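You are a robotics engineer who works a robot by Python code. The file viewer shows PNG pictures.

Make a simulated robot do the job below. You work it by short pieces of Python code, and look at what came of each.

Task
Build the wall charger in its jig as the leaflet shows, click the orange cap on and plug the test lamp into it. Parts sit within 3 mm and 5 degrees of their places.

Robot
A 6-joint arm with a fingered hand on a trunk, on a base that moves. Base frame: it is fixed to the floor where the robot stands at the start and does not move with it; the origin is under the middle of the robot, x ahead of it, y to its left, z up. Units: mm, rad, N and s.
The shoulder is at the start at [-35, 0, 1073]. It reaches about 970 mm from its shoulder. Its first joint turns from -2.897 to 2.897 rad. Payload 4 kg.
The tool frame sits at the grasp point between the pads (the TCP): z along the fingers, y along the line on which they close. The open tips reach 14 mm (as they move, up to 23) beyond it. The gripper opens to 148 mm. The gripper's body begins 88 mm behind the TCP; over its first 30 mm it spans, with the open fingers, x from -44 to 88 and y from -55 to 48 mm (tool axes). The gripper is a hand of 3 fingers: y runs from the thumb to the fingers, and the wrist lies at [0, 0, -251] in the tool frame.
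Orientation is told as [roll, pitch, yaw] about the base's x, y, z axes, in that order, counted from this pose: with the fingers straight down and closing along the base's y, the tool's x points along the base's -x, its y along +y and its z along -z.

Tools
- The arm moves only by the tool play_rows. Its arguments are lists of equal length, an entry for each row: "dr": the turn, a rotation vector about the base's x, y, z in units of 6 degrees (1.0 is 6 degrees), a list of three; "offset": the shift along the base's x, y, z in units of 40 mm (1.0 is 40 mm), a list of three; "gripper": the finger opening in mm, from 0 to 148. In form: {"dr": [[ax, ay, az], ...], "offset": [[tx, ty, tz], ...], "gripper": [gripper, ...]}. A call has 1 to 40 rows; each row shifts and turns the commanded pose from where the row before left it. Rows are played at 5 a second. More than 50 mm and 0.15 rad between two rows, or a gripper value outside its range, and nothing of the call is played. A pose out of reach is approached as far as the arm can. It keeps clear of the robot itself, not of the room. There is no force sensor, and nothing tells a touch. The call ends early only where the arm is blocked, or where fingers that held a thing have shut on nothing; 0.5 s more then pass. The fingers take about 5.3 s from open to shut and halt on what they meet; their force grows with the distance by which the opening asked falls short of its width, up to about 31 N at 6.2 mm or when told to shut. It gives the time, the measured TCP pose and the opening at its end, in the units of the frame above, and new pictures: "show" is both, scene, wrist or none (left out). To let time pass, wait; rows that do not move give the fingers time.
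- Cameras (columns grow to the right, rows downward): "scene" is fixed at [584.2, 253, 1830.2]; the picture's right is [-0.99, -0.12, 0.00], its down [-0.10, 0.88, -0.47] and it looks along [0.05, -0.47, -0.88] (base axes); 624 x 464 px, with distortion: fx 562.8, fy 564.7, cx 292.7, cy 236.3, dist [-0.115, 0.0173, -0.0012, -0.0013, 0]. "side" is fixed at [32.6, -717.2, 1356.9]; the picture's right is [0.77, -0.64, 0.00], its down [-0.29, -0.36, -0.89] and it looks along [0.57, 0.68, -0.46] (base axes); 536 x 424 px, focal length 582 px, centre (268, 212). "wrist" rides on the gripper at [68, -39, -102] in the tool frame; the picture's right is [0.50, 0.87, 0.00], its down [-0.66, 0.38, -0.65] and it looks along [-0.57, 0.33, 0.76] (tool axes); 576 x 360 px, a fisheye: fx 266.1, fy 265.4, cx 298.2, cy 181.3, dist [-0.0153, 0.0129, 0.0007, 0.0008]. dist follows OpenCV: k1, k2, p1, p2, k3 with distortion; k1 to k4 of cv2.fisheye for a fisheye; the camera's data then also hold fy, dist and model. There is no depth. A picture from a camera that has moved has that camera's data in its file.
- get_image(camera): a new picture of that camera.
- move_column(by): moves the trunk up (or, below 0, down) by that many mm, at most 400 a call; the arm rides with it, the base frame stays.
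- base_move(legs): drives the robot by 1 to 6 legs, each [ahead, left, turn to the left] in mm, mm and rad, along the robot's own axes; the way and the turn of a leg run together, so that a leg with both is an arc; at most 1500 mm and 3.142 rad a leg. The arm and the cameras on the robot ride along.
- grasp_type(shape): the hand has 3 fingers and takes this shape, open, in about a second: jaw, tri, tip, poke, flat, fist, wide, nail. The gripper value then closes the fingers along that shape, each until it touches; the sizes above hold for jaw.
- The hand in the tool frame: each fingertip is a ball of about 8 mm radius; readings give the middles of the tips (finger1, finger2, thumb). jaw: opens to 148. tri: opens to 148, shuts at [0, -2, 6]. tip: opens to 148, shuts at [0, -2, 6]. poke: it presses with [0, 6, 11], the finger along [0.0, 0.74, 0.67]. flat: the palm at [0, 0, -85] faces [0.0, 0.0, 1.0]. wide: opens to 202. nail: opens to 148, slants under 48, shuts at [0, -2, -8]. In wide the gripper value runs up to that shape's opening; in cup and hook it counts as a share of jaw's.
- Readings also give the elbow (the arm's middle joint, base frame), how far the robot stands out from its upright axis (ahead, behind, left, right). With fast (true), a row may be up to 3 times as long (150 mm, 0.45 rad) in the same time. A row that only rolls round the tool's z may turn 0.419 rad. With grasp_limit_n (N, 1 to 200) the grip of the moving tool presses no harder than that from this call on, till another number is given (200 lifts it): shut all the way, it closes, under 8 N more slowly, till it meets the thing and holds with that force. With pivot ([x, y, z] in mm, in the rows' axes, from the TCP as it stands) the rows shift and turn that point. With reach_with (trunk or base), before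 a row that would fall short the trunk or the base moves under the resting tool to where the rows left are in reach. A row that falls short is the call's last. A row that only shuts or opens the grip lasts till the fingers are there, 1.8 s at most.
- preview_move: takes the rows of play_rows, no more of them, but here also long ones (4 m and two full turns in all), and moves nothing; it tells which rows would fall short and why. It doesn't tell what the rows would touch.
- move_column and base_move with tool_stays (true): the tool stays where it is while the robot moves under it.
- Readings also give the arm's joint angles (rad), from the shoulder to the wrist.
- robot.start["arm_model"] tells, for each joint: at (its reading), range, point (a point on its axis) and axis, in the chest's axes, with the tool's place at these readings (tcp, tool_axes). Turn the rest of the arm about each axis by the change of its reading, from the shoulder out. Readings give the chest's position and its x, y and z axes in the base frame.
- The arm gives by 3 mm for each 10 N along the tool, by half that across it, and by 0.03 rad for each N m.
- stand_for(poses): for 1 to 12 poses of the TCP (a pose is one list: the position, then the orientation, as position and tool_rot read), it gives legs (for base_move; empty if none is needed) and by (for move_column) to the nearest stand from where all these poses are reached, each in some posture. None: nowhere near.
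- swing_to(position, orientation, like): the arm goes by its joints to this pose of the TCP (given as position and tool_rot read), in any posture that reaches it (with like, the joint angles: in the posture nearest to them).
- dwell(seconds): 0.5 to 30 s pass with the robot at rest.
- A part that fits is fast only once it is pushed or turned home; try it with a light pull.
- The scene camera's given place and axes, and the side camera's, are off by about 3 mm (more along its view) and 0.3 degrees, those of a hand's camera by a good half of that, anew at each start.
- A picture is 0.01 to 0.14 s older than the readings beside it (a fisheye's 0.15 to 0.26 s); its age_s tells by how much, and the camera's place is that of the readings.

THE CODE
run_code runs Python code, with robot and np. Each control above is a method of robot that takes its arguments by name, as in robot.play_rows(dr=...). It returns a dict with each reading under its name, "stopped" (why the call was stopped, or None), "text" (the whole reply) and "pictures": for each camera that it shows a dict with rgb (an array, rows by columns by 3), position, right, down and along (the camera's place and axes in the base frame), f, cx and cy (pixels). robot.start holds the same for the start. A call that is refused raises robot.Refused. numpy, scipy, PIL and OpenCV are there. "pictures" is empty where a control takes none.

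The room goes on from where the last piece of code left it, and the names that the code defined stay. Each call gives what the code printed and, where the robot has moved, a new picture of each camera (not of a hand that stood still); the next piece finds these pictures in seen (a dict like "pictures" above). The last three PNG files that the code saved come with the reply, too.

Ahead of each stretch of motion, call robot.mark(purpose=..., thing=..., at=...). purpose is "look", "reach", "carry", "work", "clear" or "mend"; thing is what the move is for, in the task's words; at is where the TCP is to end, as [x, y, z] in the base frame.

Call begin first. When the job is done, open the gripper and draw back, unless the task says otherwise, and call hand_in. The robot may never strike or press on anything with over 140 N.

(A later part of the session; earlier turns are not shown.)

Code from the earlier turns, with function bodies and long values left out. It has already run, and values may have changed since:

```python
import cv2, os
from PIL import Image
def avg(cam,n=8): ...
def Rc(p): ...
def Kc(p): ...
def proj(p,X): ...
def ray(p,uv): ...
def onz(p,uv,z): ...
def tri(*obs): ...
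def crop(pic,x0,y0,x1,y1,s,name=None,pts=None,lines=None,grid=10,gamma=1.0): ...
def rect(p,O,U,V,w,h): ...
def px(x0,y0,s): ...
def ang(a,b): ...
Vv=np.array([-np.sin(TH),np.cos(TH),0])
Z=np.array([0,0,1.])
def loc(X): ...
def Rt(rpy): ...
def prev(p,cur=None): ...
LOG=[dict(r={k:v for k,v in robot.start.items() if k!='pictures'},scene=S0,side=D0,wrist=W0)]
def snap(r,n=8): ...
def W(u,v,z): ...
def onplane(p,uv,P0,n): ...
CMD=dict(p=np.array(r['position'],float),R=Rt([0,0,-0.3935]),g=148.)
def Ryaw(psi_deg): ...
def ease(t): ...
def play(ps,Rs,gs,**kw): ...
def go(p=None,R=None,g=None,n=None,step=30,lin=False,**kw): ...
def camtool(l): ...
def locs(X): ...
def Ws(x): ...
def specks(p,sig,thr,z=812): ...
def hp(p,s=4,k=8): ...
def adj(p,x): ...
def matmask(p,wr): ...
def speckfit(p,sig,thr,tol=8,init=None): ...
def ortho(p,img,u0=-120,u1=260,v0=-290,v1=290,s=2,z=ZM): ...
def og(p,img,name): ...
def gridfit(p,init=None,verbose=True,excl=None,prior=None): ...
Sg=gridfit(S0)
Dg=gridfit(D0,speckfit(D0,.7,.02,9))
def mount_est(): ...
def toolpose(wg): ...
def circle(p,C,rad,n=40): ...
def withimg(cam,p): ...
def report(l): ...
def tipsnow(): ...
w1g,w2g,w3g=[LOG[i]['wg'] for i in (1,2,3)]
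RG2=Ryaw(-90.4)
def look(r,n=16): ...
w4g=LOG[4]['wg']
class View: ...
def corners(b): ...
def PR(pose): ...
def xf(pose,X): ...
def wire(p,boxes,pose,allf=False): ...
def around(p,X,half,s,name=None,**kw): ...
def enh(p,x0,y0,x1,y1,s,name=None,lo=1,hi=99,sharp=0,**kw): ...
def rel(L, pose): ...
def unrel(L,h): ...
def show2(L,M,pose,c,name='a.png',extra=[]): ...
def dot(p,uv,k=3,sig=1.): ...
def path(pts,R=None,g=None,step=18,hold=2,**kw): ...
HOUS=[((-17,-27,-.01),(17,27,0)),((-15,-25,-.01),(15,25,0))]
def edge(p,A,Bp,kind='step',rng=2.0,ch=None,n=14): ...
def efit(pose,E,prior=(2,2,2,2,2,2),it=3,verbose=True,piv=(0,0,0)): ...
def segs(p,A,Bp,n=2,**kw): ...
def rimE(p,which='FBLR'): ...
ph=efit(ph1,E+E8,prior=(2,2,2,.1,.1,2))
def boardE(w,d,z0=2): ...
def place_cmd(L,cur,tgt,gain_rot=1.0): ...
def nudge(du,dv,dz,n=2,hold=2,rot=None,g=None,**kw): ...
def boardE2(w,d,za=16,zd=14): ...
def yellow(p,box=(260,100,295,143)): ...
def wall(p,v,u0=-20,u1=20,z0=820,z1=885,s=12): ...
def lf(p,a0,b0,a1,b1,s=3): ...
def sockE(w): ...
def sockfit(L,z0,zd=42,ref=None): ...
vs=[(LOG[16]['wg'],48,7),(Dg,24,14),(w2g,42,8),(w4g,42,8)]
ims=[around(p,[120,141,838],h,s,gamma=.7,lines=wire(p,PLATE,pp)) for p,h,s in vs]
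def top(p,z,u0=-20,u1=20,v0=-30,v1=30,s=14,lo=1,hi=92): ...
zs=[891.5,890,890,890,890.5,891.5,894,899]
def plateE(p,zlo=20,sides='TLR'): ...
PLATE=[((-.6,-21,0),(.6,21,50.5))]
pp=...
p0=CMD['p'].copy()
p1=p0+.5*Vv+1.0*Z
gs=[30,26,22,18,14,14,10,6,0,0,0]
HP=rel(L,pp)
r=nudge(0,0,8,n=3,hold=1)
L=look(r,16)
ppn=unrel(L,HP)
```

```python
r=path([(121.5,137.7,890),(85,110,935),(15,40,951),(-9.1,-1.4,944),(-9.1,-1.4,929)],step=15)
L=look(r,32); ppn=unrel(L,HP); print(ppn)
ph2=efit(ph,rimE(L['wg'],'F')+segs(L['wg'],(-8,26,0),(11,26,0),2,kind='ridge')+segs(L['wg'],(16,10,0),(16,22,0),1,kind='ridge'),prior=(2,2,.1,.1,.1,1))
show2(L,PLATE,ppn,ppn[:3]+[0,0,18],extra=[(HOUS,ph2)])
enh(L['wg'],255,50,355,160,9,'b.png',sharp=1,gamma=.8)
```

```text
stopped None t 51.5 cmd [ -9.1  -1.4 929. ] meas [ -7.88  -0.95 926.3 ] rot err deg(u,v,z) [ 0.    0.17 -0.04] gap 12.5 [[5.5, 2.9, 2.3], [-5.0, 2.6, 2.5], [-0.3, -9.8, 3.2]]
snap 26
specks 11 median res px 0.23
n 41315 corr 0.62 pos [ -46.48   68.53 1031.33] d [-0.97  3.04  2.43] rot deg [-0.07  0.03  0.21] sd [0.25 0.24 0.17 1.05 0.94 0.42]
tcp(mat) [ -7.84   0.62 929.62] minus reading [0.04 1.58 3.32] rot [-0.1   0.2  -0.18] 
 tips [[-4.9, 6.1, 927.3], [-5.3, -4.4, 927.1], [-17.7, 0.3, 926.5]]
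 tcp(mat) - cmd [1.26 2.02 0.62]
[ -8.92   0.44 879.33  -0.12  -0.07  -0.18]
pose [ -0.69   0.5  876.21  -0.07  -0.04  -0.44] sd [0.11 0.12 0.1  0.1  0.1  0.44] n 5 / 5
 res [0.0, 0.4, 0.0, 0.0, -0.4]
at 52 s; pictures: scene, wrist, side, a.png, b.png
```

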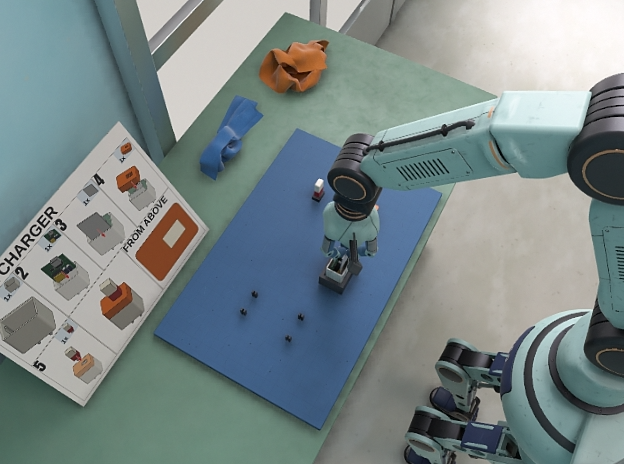

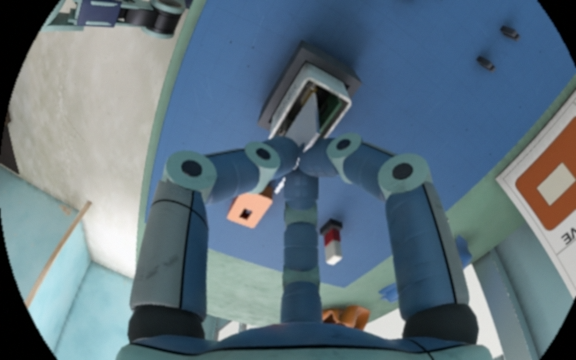

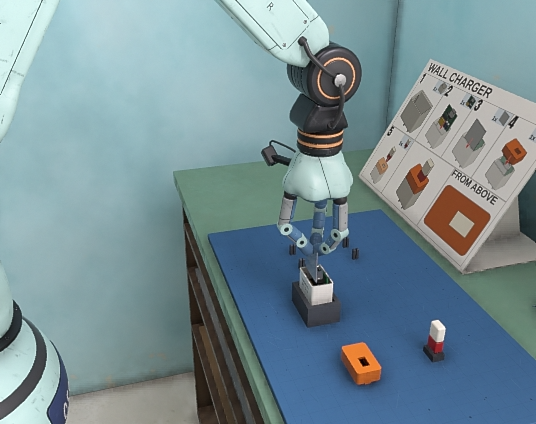

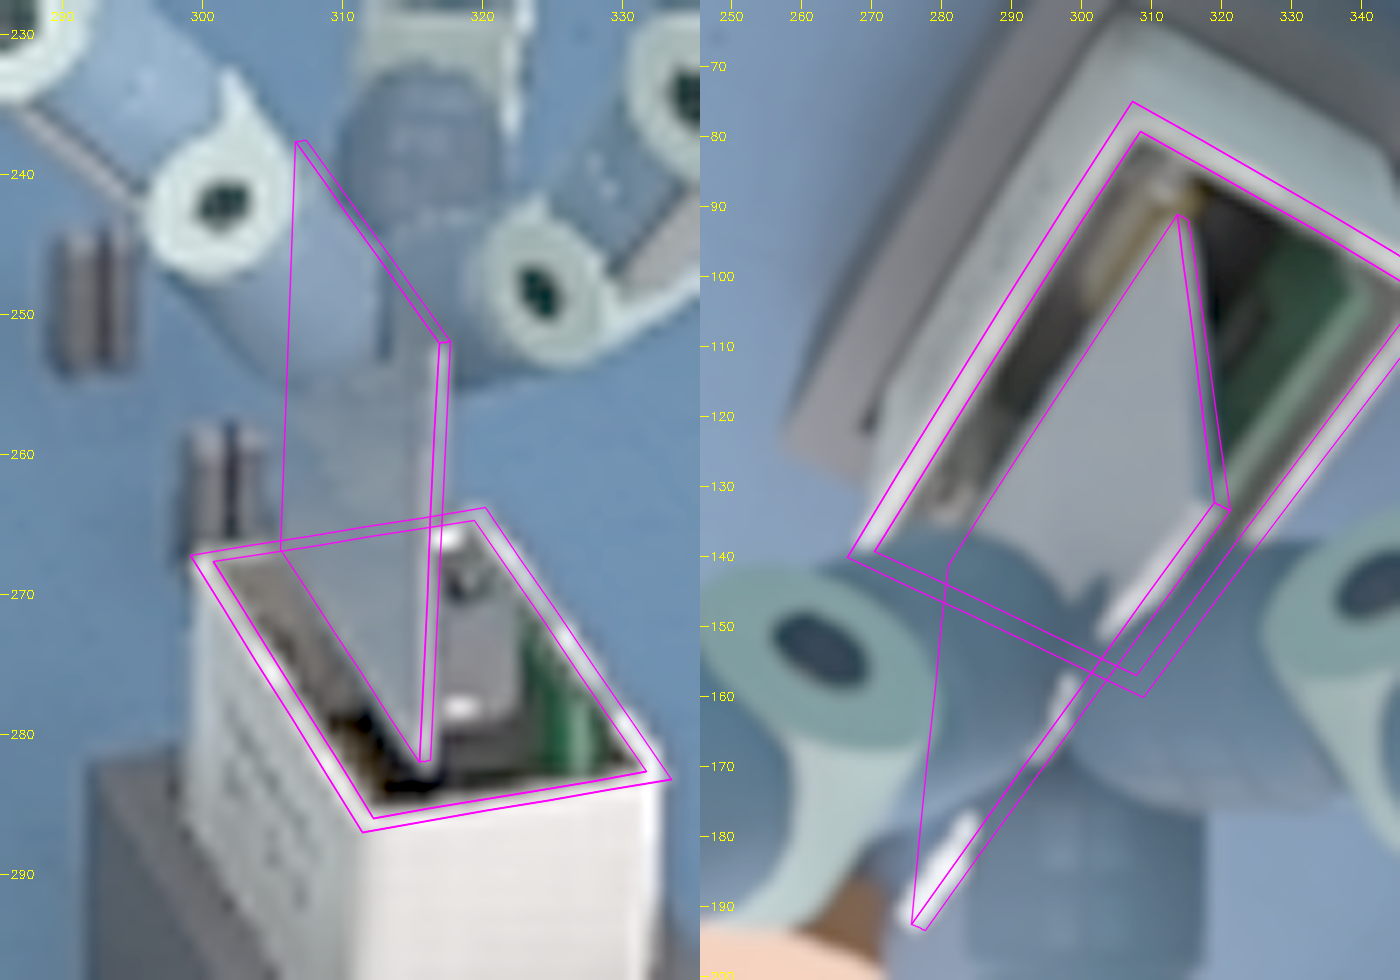

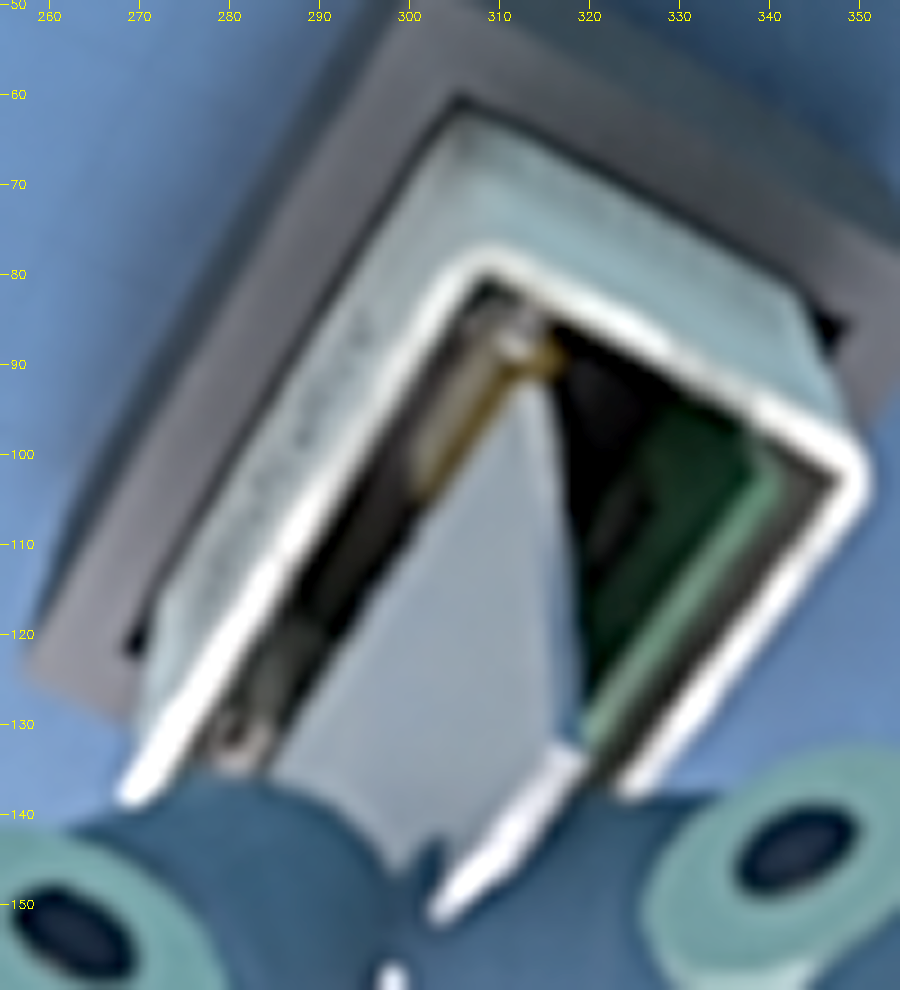

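```python
def plateE2(L,bottom=True,zl=3,zd=3):
    w,d=L['wg'],L['dg']
    E=segs(w,(0,12,50.5),(0,19,50.5),1,kind='ridge',rng=3)+segs(w,(0,-19.5,50.5),(0,-13,50.5),1,kind='ridge',rng=3)+segs(w,(.6,21,zl),(.6,21,42),3,rng=3)
    E+=segs(d,(0,-21,32),(0,-21,48),1,kind='ridge',rng=1.3)
    if bottom: E+=segs(w,(-.6,18,0),(-.6,-12,0),3)+segs(d,(-.6,10,0),(-.6,-18,0),2,rng=1.3)+segs(d,(0,-21,zd),(0,-21,22),1,kind='ridge',rng=1.)
    return E
pp26=efit(ppn,plateE2(L),prior=(1,1,.5,2,2,2),piv=(0,0,48))
print(xf(pp26,[(0,21,0),(0,-21,0),(0,0,50.5)]))
show2(L,PLATE,pp26,ppn[:3]+[0,0,18],extra=[(HOUS,ph2)])
Image.fromarray(np.hstack([top(p,z,-20,0) for p in (LOG[10]['wg'],L['wg']) for z in (868,870)]+[top(LOG[20]['wg'],868,-20,0)])).save('b.png')
# rib centres by ridge
for i in (8,9,10,11,12,13):
    w=LOG[i]['wg'];o=[]
    for u,v0,v1 in ((-8.3,19,21),(-12,19,21),(-8.3,-22,-19),(-12,-23,-20)):
        m=edge(w,np.array([u,v0,868]),np.array([u,v1,868]),kind='ridge',rng=2)
        o.append(np.nan if m is None else locs(onz(w,m[0],868))[0,0])
    print(i,np.array(o))
```

```text
pose [ -9.33   1.01 878.91   0.78  -0.37  -0.4 ] sd [0.17 0.49 0.52 0.64 0.19 0.49] n 12 / 12
 res [-0.1, 1.6, -0.1, 0.4, 0.1, -1.0, -0.5, -0.8, -0.4, 1.1, 1.1, -1.7]
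[[ -9.18  22.01 879.2 ]
 [ -9.47 -19.99 878.62]
 [ -9.66   0.32 929.4 ]]
8 [ -8.23 -11.86  -8.22 -11.85]
9 [ -8.1  -11.8   -8.37 -11.78]
10 [ -8.04 -12.19  -8.74 -11.78]
11 [ -8.36 -11.94  -9.01 -11.93]
12 [ -7.99 -12.25  -8.44 -12.  ]
13 [ -8.18 -11.88  -9.46 -11.73]
at 52 s; pictures: a.png, b.png
```

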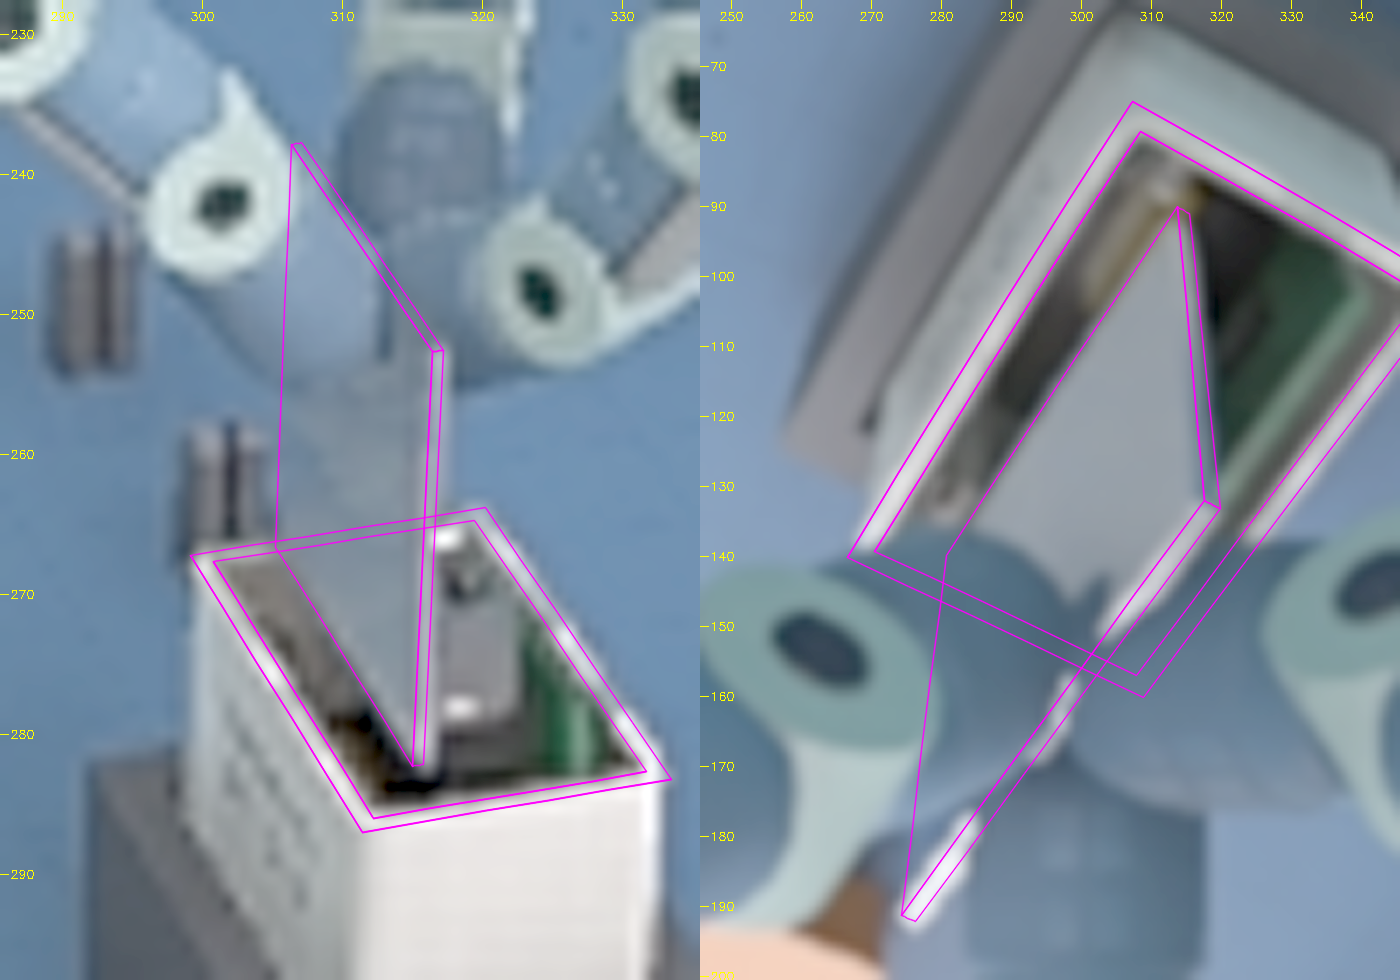

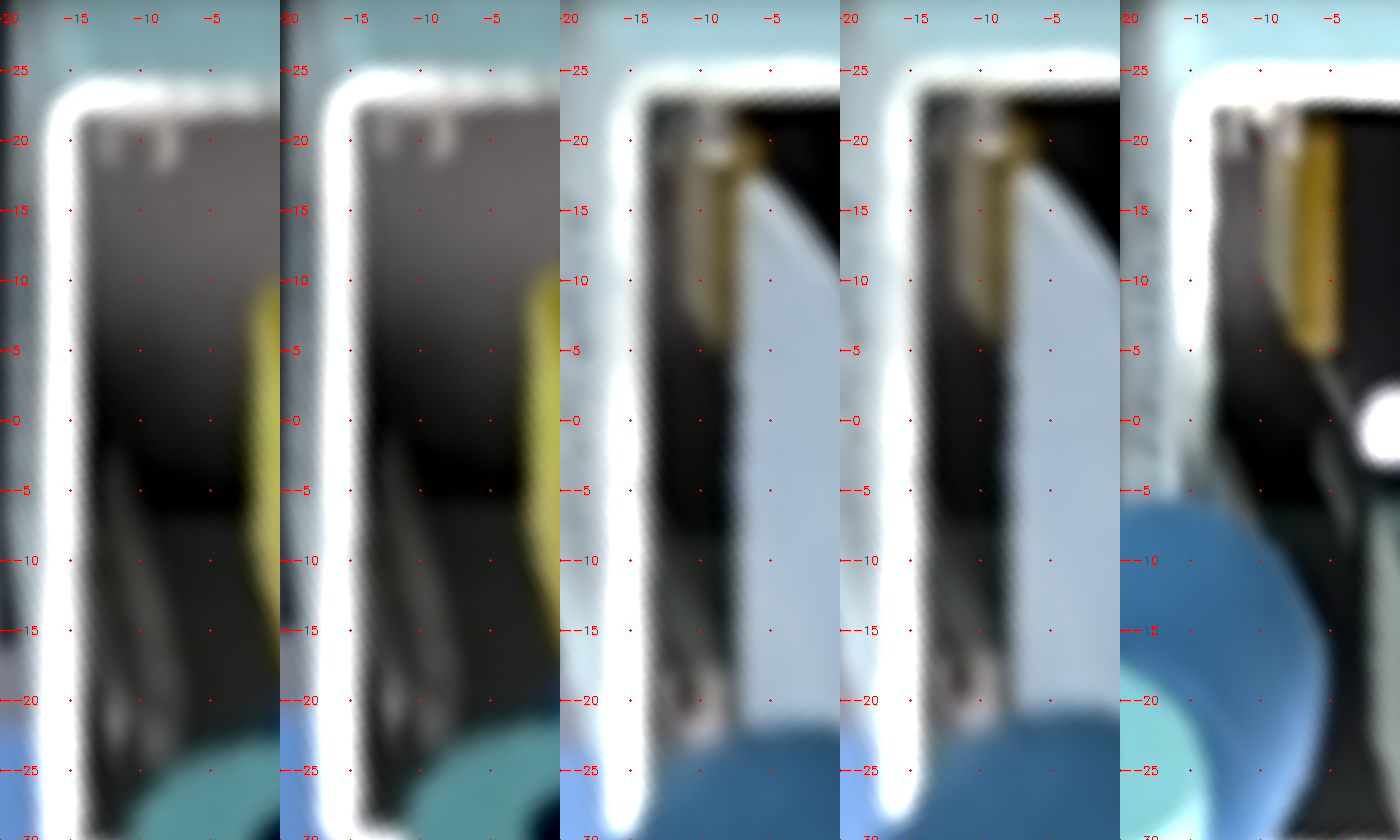

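```python
pp26[1]-=.25; HP=rel(L,pp26)
r=nudge(-.8,-.1,-10.3,n=4)
L=look(r,24); ppn=unrel(L,HP); print(ppn)
show2(L,PLATE,ppn,ppn[:3]+[0,0,18],extra=[(HOUS,ph2)])
```

```text
stopped None t 52.8 cmd [ -9.9  -1.5 918.7] meas [ -9.73  -1.72 917.2 ] rot err deg(u,v,z) [ 0.    0.17 -0.04] gap 12.5 [[5.5, 2.9, 2.3], [-5.0, 2.6, 2.5], [-0.3, -9.8, 3.2]]
snap 27
specks 10 median res px 0.21
n 42467 corr 0.62 pos [ -48.27   68.79 1021.24] d [-0.58  3.24  2.44] rot deg [-0.09  0.03  0.25] sd [0.22 0.22 0.15 1.   0.88 0.4 ]
tcp(mat) [ -9.49   0.99 919.52] minus reading [0.24 2.71 2.32] rot [-0.05  0.13 -0.16] 
 tips [[-6.6, 6.5, 917.2], [-6.9, -4.0, 917.0], [-19.3, 0.7, 916.3]]
 tcp(mat) - cmd [0.41 2.49 0.82]
[-10.92   1.17 868.8    0.83  -0.44  -0.38]
at 53 s; pictures: scene, wrist, side, a.png
```

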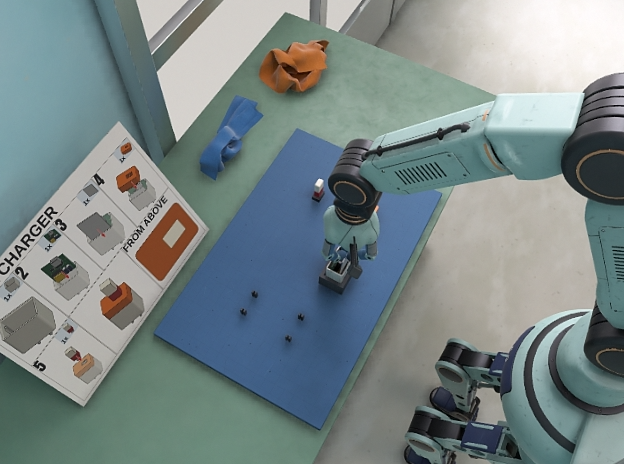

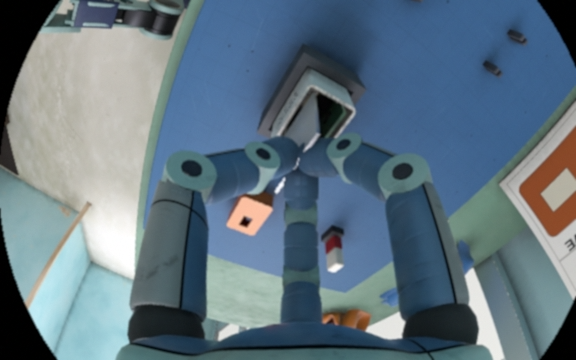

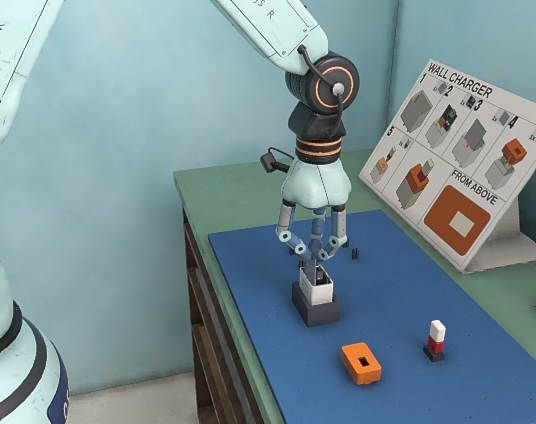

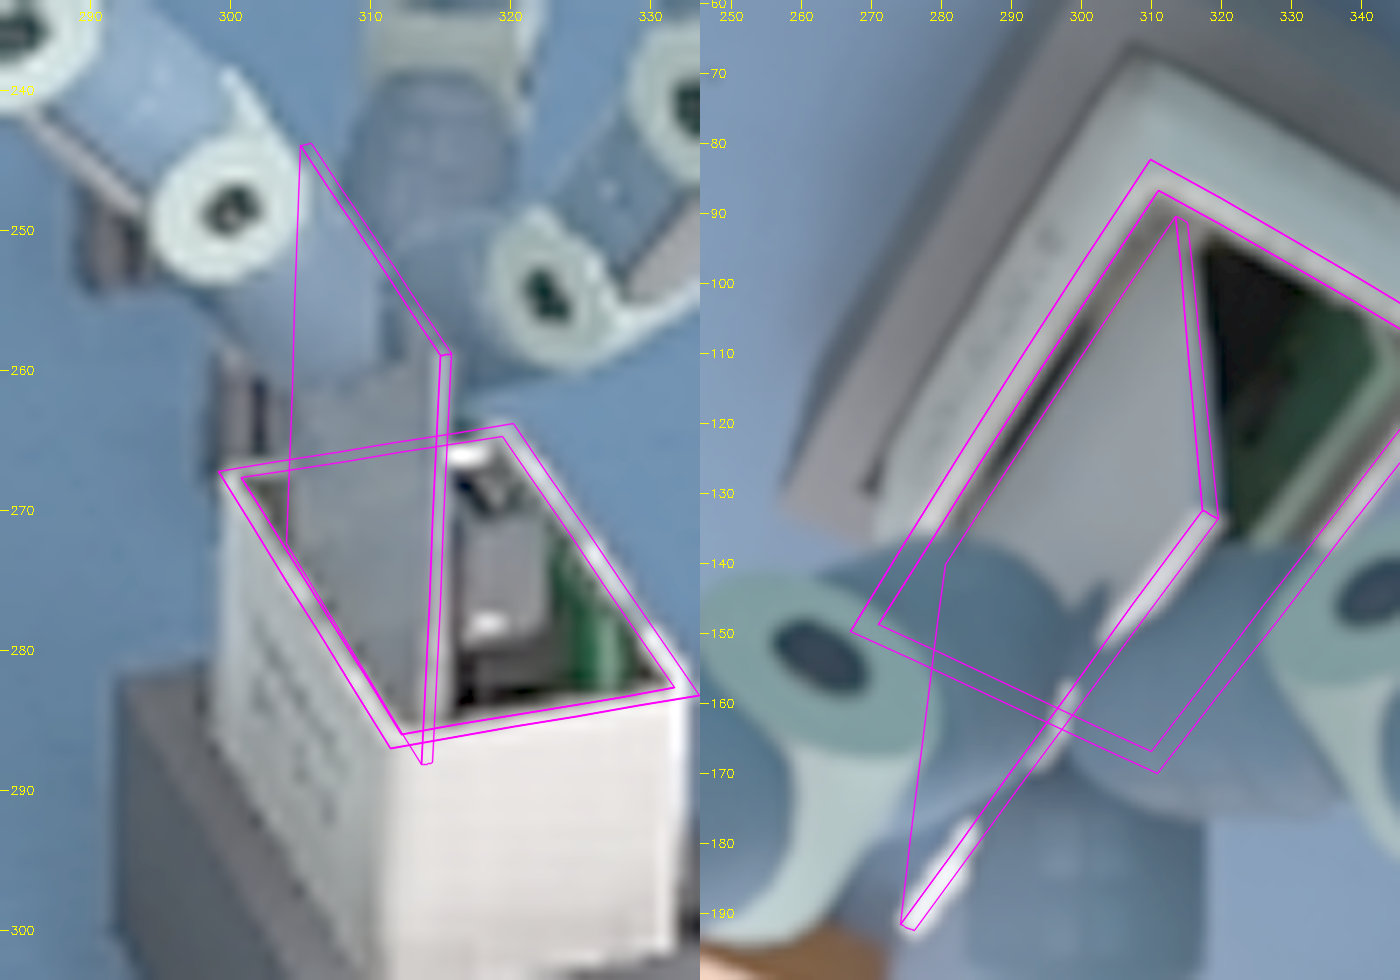

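```python
r=nudge(.2,-.4,-5,n=3)
L=look(r,24); ppn=unrel(L,HP); print(ppn)
q=efit(ppn,plateE2(L,False,10),prior=(1,1,1,1,2,2),piv=(0,0,48))
show2(L,PLATE,ppn,ppn[:3]+[0,0,22],extra=[(HOUS,ph2)])
```

```text
stopped None t 53.9 cmd [ -9.7  -1.9 913.7] meas [ -8.92  -1.06 912.2 ] rot err deg(u,v,z) [ 0.    0.17 -0.04] gap 12.5 [[5.5, 2.9, 2.3], [-5.0, 2.6, 2.5], [-0.3, -9.8, 3.2]]
snap 28
specks 9 median res px 0.21
n 43405 corr 0.62 pos [ -47.99   68.96 1016.3 ] d [-0.01  2.99  3.9 ] rot deg [-0.15  0.17  0.24] sd [0.21 0.21 0.14 0.98 0.85 0.38]
tcp(mat) [ -9.21   1.08 914.63] minus reading [-0.29  2.14  2.43] rot [-0.09  0.12 -0.17] 
 tips [[-6.3, 6.6, 912.3], [-6.6, -3.9, 912.1], [-19.0, 0.8, 911.5]]
 tcp(mat) - cmd [0.49 2.98 0.93]
[-10.63   1.23 863.91   0.79  -0.44  -0.39]
pose [-10.29   1.37 863.79   0.84  -0.86  -0.49] sd [0.61 0.9  0.61 0.92 0.81 0.46] n 6 / 6
 res [0.0, 0.0, 0.3, -0.5, 0.2, -0.0]
at 54 s; pictures: scene, wrist, side, a.png
```

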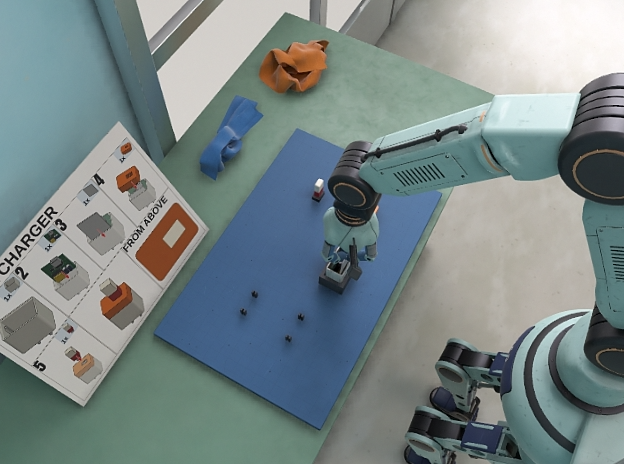

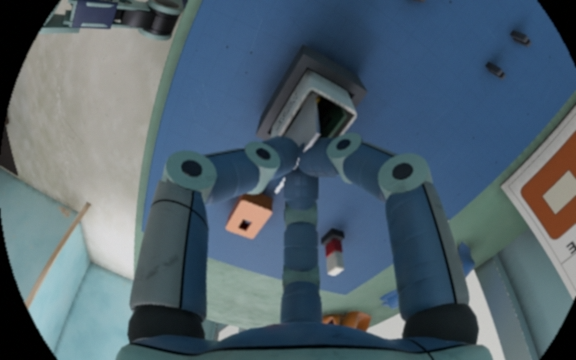

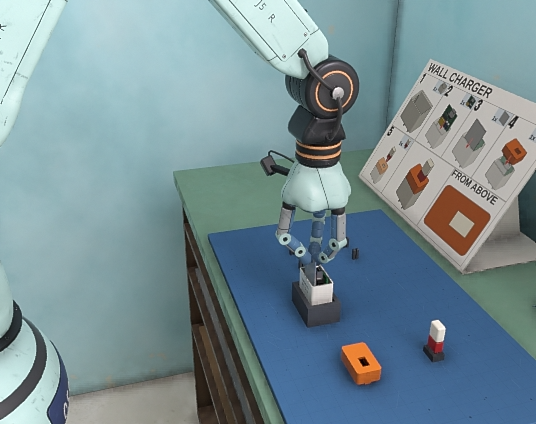

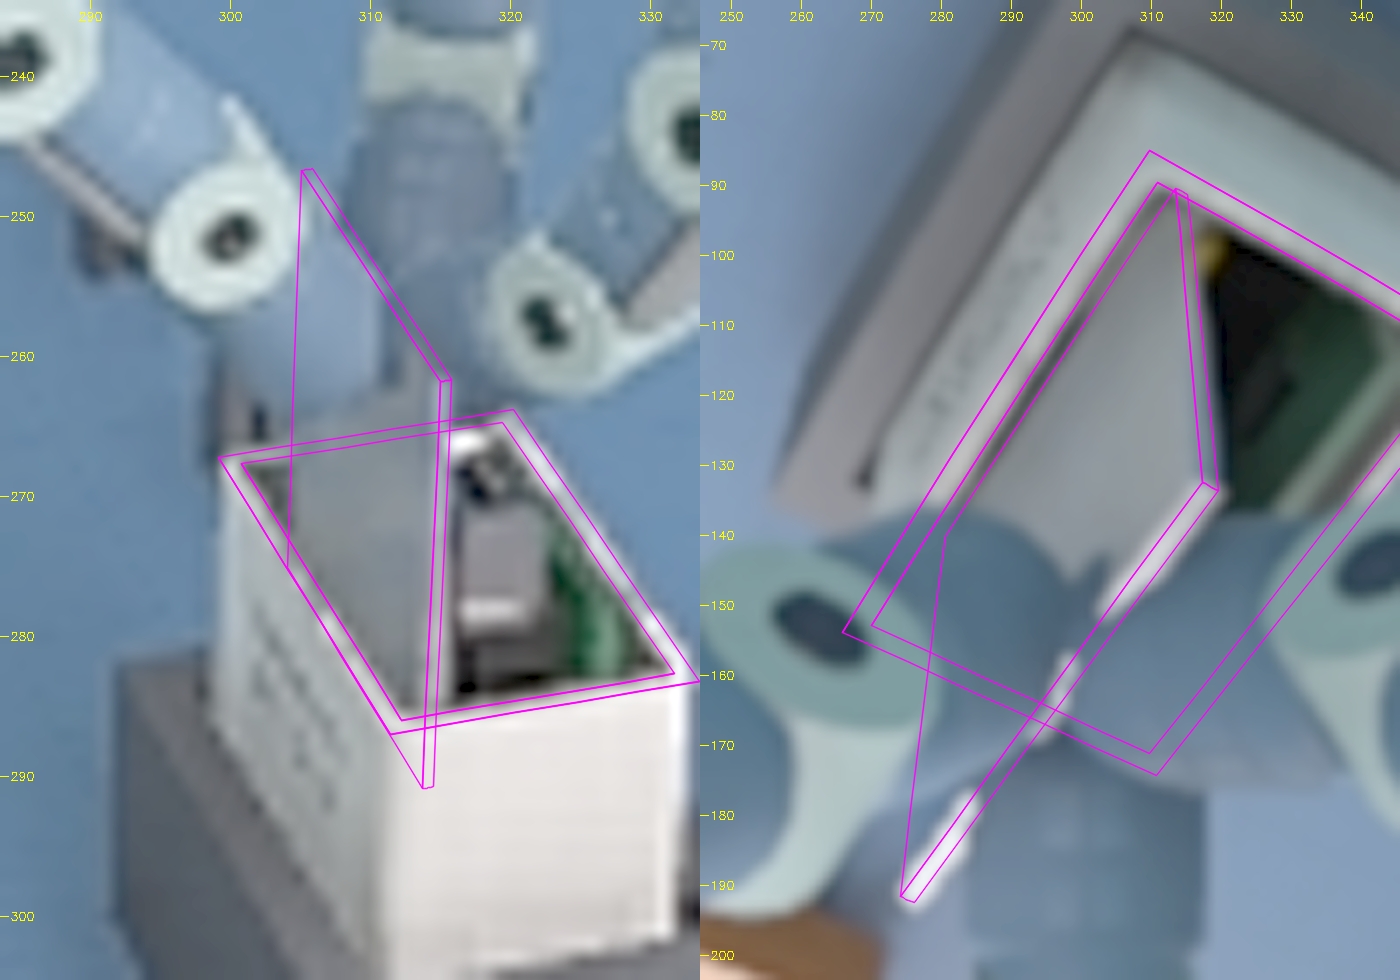

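```python
r=nudge(0,-.5,-8,n=3,hold=1)
L=look(r,12); ppn=unrel(L,HP); print(ppn)
if ppn[2]<857.5:
    robot.mark(purpose='clear',thing='grey plate',at=(CMD['p']+5*Z).tolist())
    p0=CMD['p'].copy()
    zs=[.5,1.5,3,4,5,5,5]; gs=[16,20,24,26,26,26,26]
    r=play([p0+z*Z for z in zs],[CMD['R']]*len(zs),gs)
    L=look(r,24)
    ppn=np.array([-10.5,.5,835,0,0,-.4])
show2(L,PLATE,ppn,[-5,0,880],extra=[(HOUS,ph2)])
```

```text
stopped None t 55.0 cmd [ -9.7  -2.4 905.7] meas [-11.01  -2.04 904.2 ] rot err deg(u,v,z) [ 0.    0.17 -0.04] gap 12.5 [[5.5, 2.9, 2.3], [-5.0, 2.6, 2.5], [-0.3, -9.8, 3.2]]
snap 29
specks 9 median res px 0.26
n 44331 corr 0.64 pos [ -49.23   68.23 1008.4 ] d [-0.49  4.08  4.8 ] rot deg [-0.13 -0.03  0.15] sd [0.19 0.2  0.13 0.95 0.8  0.37]
tcp(mat) [-10.48   0.34 906.72] minus reading [0.53 2.38 2.52] rot [-0.09  0.13 -0.19] 
 tips [[-7.6, 5.8, 904.4], [-7.9, -4.7, 904.2], [-20.3, 0.1, 903.5]]
 tcp(mat) - cmd [-0.78  2.74  1.02]
[-11.9    0.49 856.01   0.8   -0.44  -0.4 ]
stopped None t 56.8 cmd [ -9.7  -2.4 910.7] meas [ -9.54  -2.94 910.7 ] rot err deg(u,v,z) [ 0.    0.17 -0.04] gap 26.2 [[17.9, 9.9, 6.1], [-17.7, 9.8, 6.8], [0.4, -20.6, 6.4]]
snap 30
specks 8 median res px 0.18
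n 42999 corr 0.62 pos [ -48.31   67.3  1013.37] d [-1.95  3.14  2.27] rot deg [-0.13 -0.01  0.2 ] sd [0.21 0.19 0.14 0.88 0.85 0.38]
tcp(mat) [ -9.46  -0.56 911.71] minus reading [0.09 2.38 1.01] rot [-0.09  0.08 -0.17] 
 tips [[0.5, 17.3, 905.6], [0.3, -18.3, 904.9], [-30.1, -0.1, 905.3]]
 tcp(mat) - cmd [0.24 1.84 1.01]
at 57 s; pictures: scene, wrist, side, a.png
```

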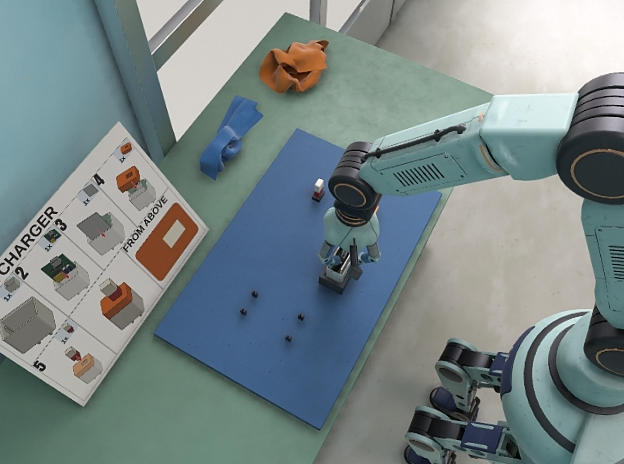

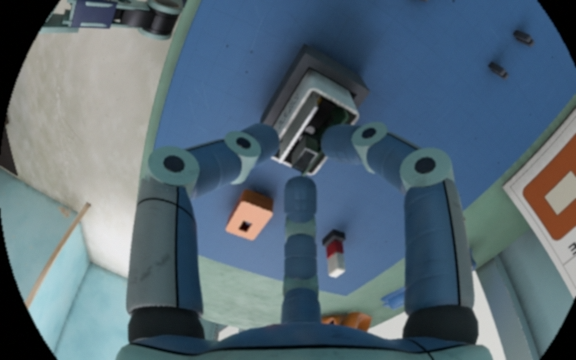

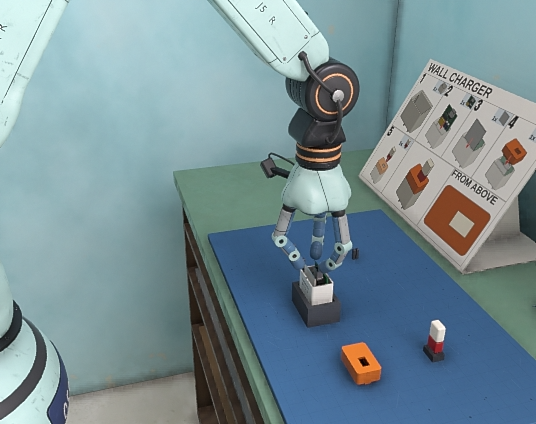

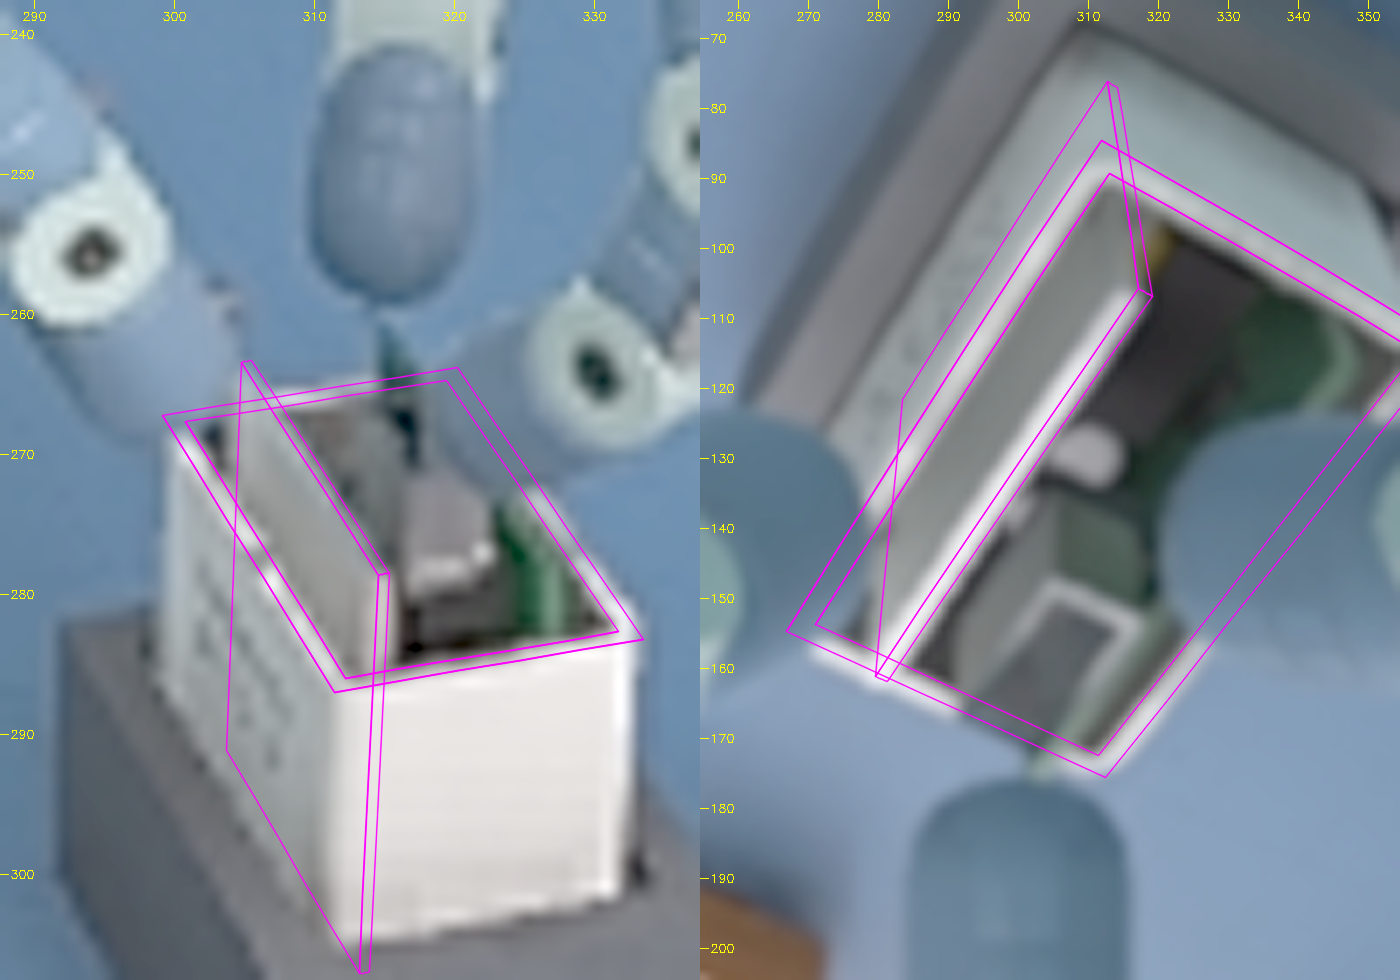

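```python
def ridge_at(w,A,Bp,axis,rng=3):
    m=edge(w,np.array(A,float),np.array(Bp,float),kind='ridge',rng=rng)
    return np.nan if m is None else locs(onz(w,m[0],A[2]))[0,axis]
for i in (16,17,18,19,20,21,22,26,27,28,29,30):
    w=LOG[i]['wg']
    F=ridge_at(w,(-16.4,16,876.2),(-16.4,22,876.2),0); Lf=ridge_at(w,(-5,26.2,876.2),(5,26.2,876.2),1)
    bt=ridge_at(w,(7.3,19.5 if i==30 else 15,885),(7.3,23,885),0)
    print(i,'front rim %.2f left rim %.2f board top %.2f  board-rim %.2f'%(F,Lf,bt,bt-F))
w=L['wg'];d=L['dg']
pp30=efit(ppn,segs(w,(0,-18,50.5),(0,18,50.5),3,kind='ridge',rng=3)+segs(w,(.6,21,42),(.6,21,49),1)+segs(d,(0,-21,42),(0,-21,49),1,kind='ridge',rng=1.2)+segs(d,(.6,-18,50.5),(.6,12,50.5),2,rng=1.2)+segs(w,(-.4,21,50.5),(.4,21,50.5),1,rng=2.5),prior=(.5,.7,2,.5,1,1))
print(xf(pp30,(0,0,50.5)))
show2(L,PLATE,pp30,[-5,0,880],extra=[(HOUS,ph2)])
```

```text
16 front rim -17.10 left rim 25.32 board top 7.87  board-rim 24.97
17 front rim -15.96 left rim 25.51 board top 6.96  board-rim 22.93
18 front rim -15.97 left rim 25.58 board top 6.81  board-rim 22.78
19 front rim -15.97 left rim 25.52 board top 7.14  board-rim 23.11
20 front rim -15.63 left rim 25.89 board top 7.45  board-rim 23.08
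21 front rim -16.45 left rim 26.49 board top 8.68  board-rim 25.12
22 front rim -16.49 left rim 27.55 board top 8.79  board-rim 25.28
26 front rim -16.71 left rim 26.46 board top 6.72  board-rim 23.43
27 front rim -16.64 left rim 26.32 board top 6.80  board-rim 23.44
28 front rim -16.63 left rim 26.50 board top 6.69  board-rim 23.32
29 front rim -16.79 left rim 25.49 board top 6.36  board-rim 23.14
30 front rim -16.74 left rim 25.89 board top 6.59  board-rim 23.33
pose [-10.57   0.19 835.21   0.14  -0.57   0.35] sd [0.45 0.47 0.51 0.44 0.56 0.39] n 8 / 8
 res [-0.2, 0.2, 0.6, 0.4, -0.2, -0.1, -0.1, -0.3]
[[-11.07   0.07 885.71]]
at 57 s; pictures: a.png
```

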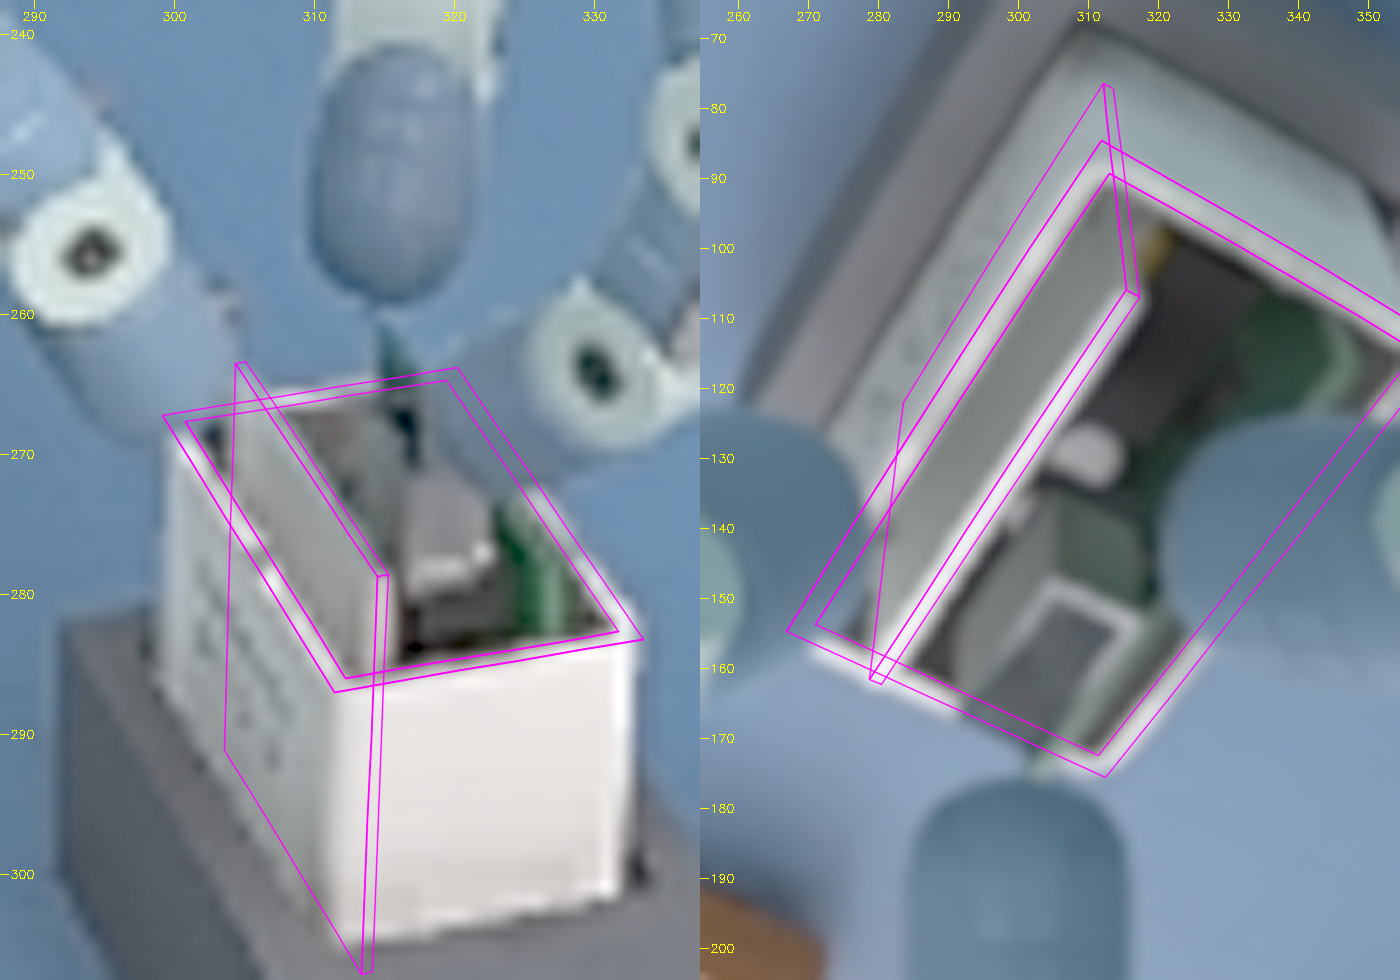

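```python
tgt=loc(CMD['p'])+[17.3,9.6,-13]
robot.mark(purpose='work',thing='grey plate',at=W(*tgt).tolist())
c=loc(CMD['p'])
r=path([c+[14,8,0],c+[17.3,9.6,-7]],step=5)
L=look(r,16)
show2(L,PLATE,pp30,[-5,5,885],extra=[(HOUS,ph2)])
```

```text
stopped None t 58.3 cmd [  7.6   7.2 903.7] meas [  8.1    6.46 901.7 ] rot err deg(u,v,z) [ 0.    0.17 -0.04] gap 26.3 [[17.9, 9.9, 6.1], [-17.6, 10.9, 5.8], [0.4, -20.6, 6.4]]
snap 31
specks 7 median res px 0.23
n 47584 corr 0.64 pos [ -30.97   75.87 1006.05] d [-1.8   2.27  2.45] rot deg [-0.06 -0.01  0.25] sd [0.18 0.16 0.11 0.76 0.73 0.35]
tcp(mat) [  7.84   8.01 904.38] minus reading [-0.25  1.55  2.68] rot [-0.08  0.11 -0.16] 
 tips [[17.8, 25.9, 898.2], [18.7, -9.6, 898.6], [-12.8, 8.5, 898.0]]
 tcp(mat) - cmd [0.24 0.81 0.68]
at 58 s; pictures: scene, wrist, side, a.png
```

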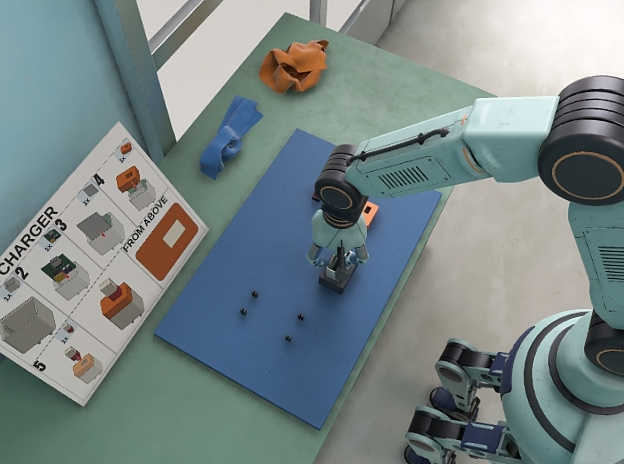

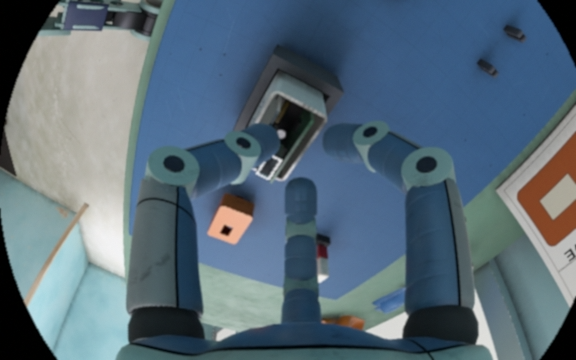

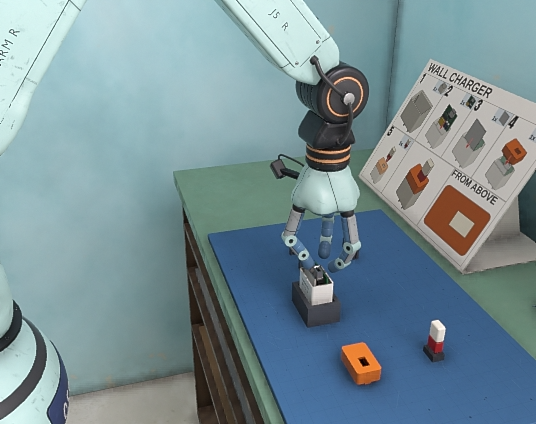

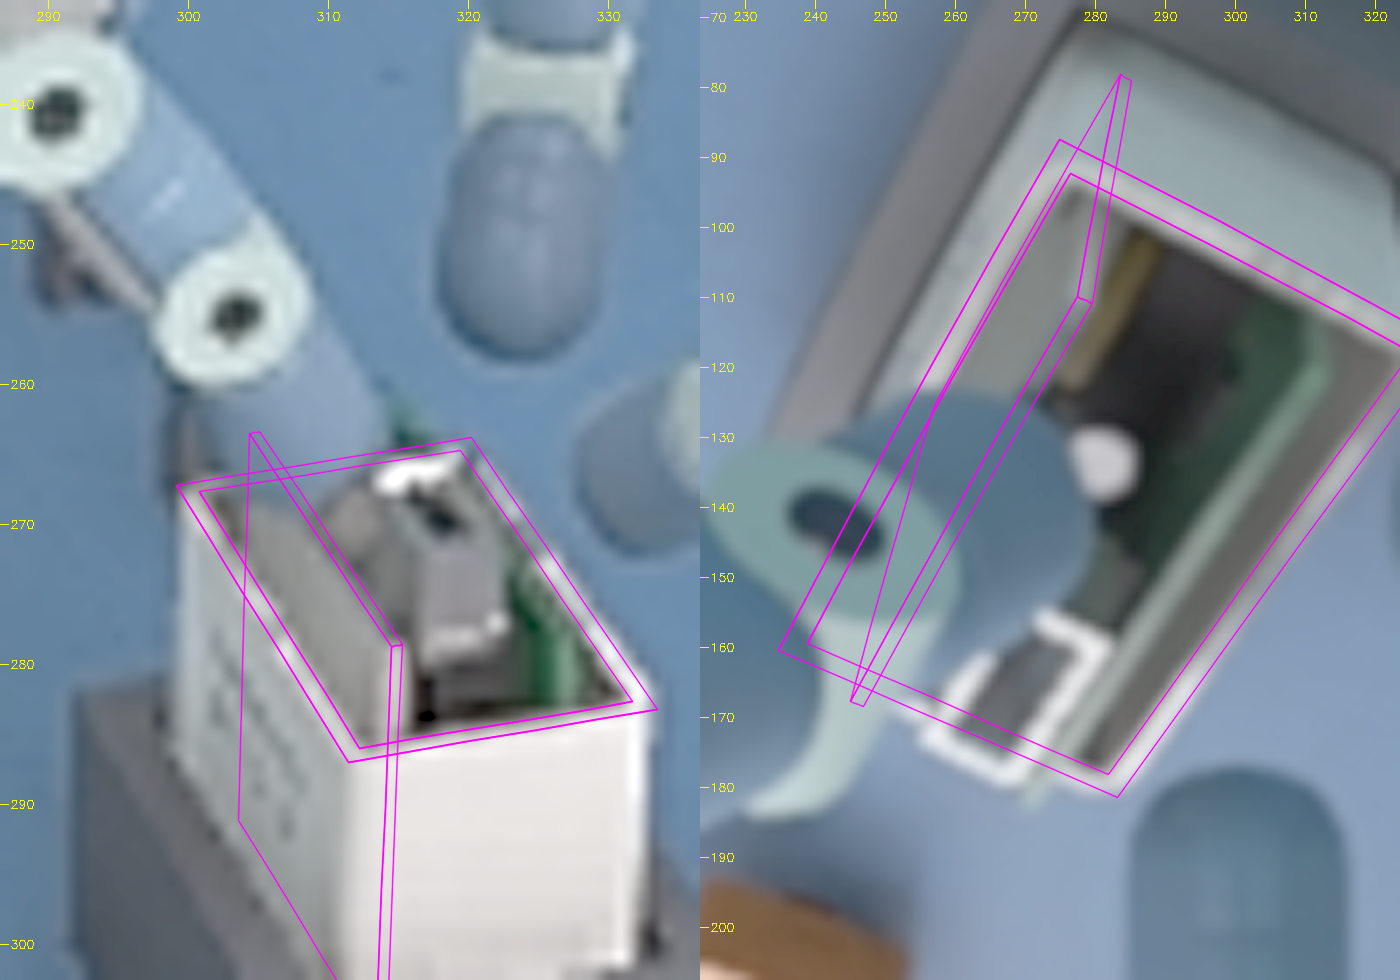

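```python
r=nudge(.3,.7,-6.8,n=4,hold=2)
L=look(r,24)
show2(L,PLATE,pp30,[-5,5,885],extra=[(HOUS,ph2)])
CAP=[((-17,-27,-18),(17,27,0)),((-4.5,-16.5,-.01),(4.5,.5,0.01))]; pc=np.array([9.9,-140.5,836,0,0,-.9])
LAMP=[((-6,-10,-36),(6,10,0))]; pl=np.array([120.1,-141.2,865,0,0,0.])
vs=[(L['wg'],35,7),(Dg,24,10),(Sg,24,10)]
def sheet(ims,nc):
    h=max(i.shape[0] for i in ims);w=max(i.shape[1] for i in ims); ims=[np.pad(i,((0,h-i.shape[0]),(0,w-i.shape[1]),(0,0))) for i in ims]
    return Image.fromarray(np.vstack([np.hstack(ims[i:i+nc]) for i in range(0,len(ims),nc)]))
sheet([around(p,pc[:3]-[0,0,8],h,s,gamma=.8,lines=wire(p,CAP,pc)) for p,h,s in vs]+[around(p,pl[:3]-[0,0,26],h,s,gamma=.7,lines=wire(p,LAMP,pl)) for p,h,s in [(LOG[30]['wg'],35,7)]+vs[1:]],3).save('b.png')
```

```text
stopped None t 59.6 cmd [  7.9   7.9 896.9] meas [  7.51   7.08 897.7 ] rot err deg(u,v,z) [-0.06  0.29 -0.04] gap 26.9 [[17.9, 9.9, 6.1], [-17.6, 10.9, 5.8], [0.0, -19.9, 5.5]]
snap 32
specks 8 median res px 0.27
n 48682 corr 0.65 pos [ -31.46   77.21 1001.52] d [-2.82  3.07  2.62] rot deg [-0.16 -0.08  0.15] sd [0.16 0.15 0.1  0.72 0.68 0.33]
tcp(mat) [  7.28   9.35 899.82] minus reading [-0.23  2.27  2.12] rot [-0.08  0.14 -0.18] 
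 tips [[17.2, 27.2, 893.7], [18.1, -8.3, 894.0], [-12.6, 9.4, 894.4]]
 tcp(mat) - cmd [-0.62  1.45  2.92]
at 60 s; pictures: scene, wrist, side, a.png, b.png
```

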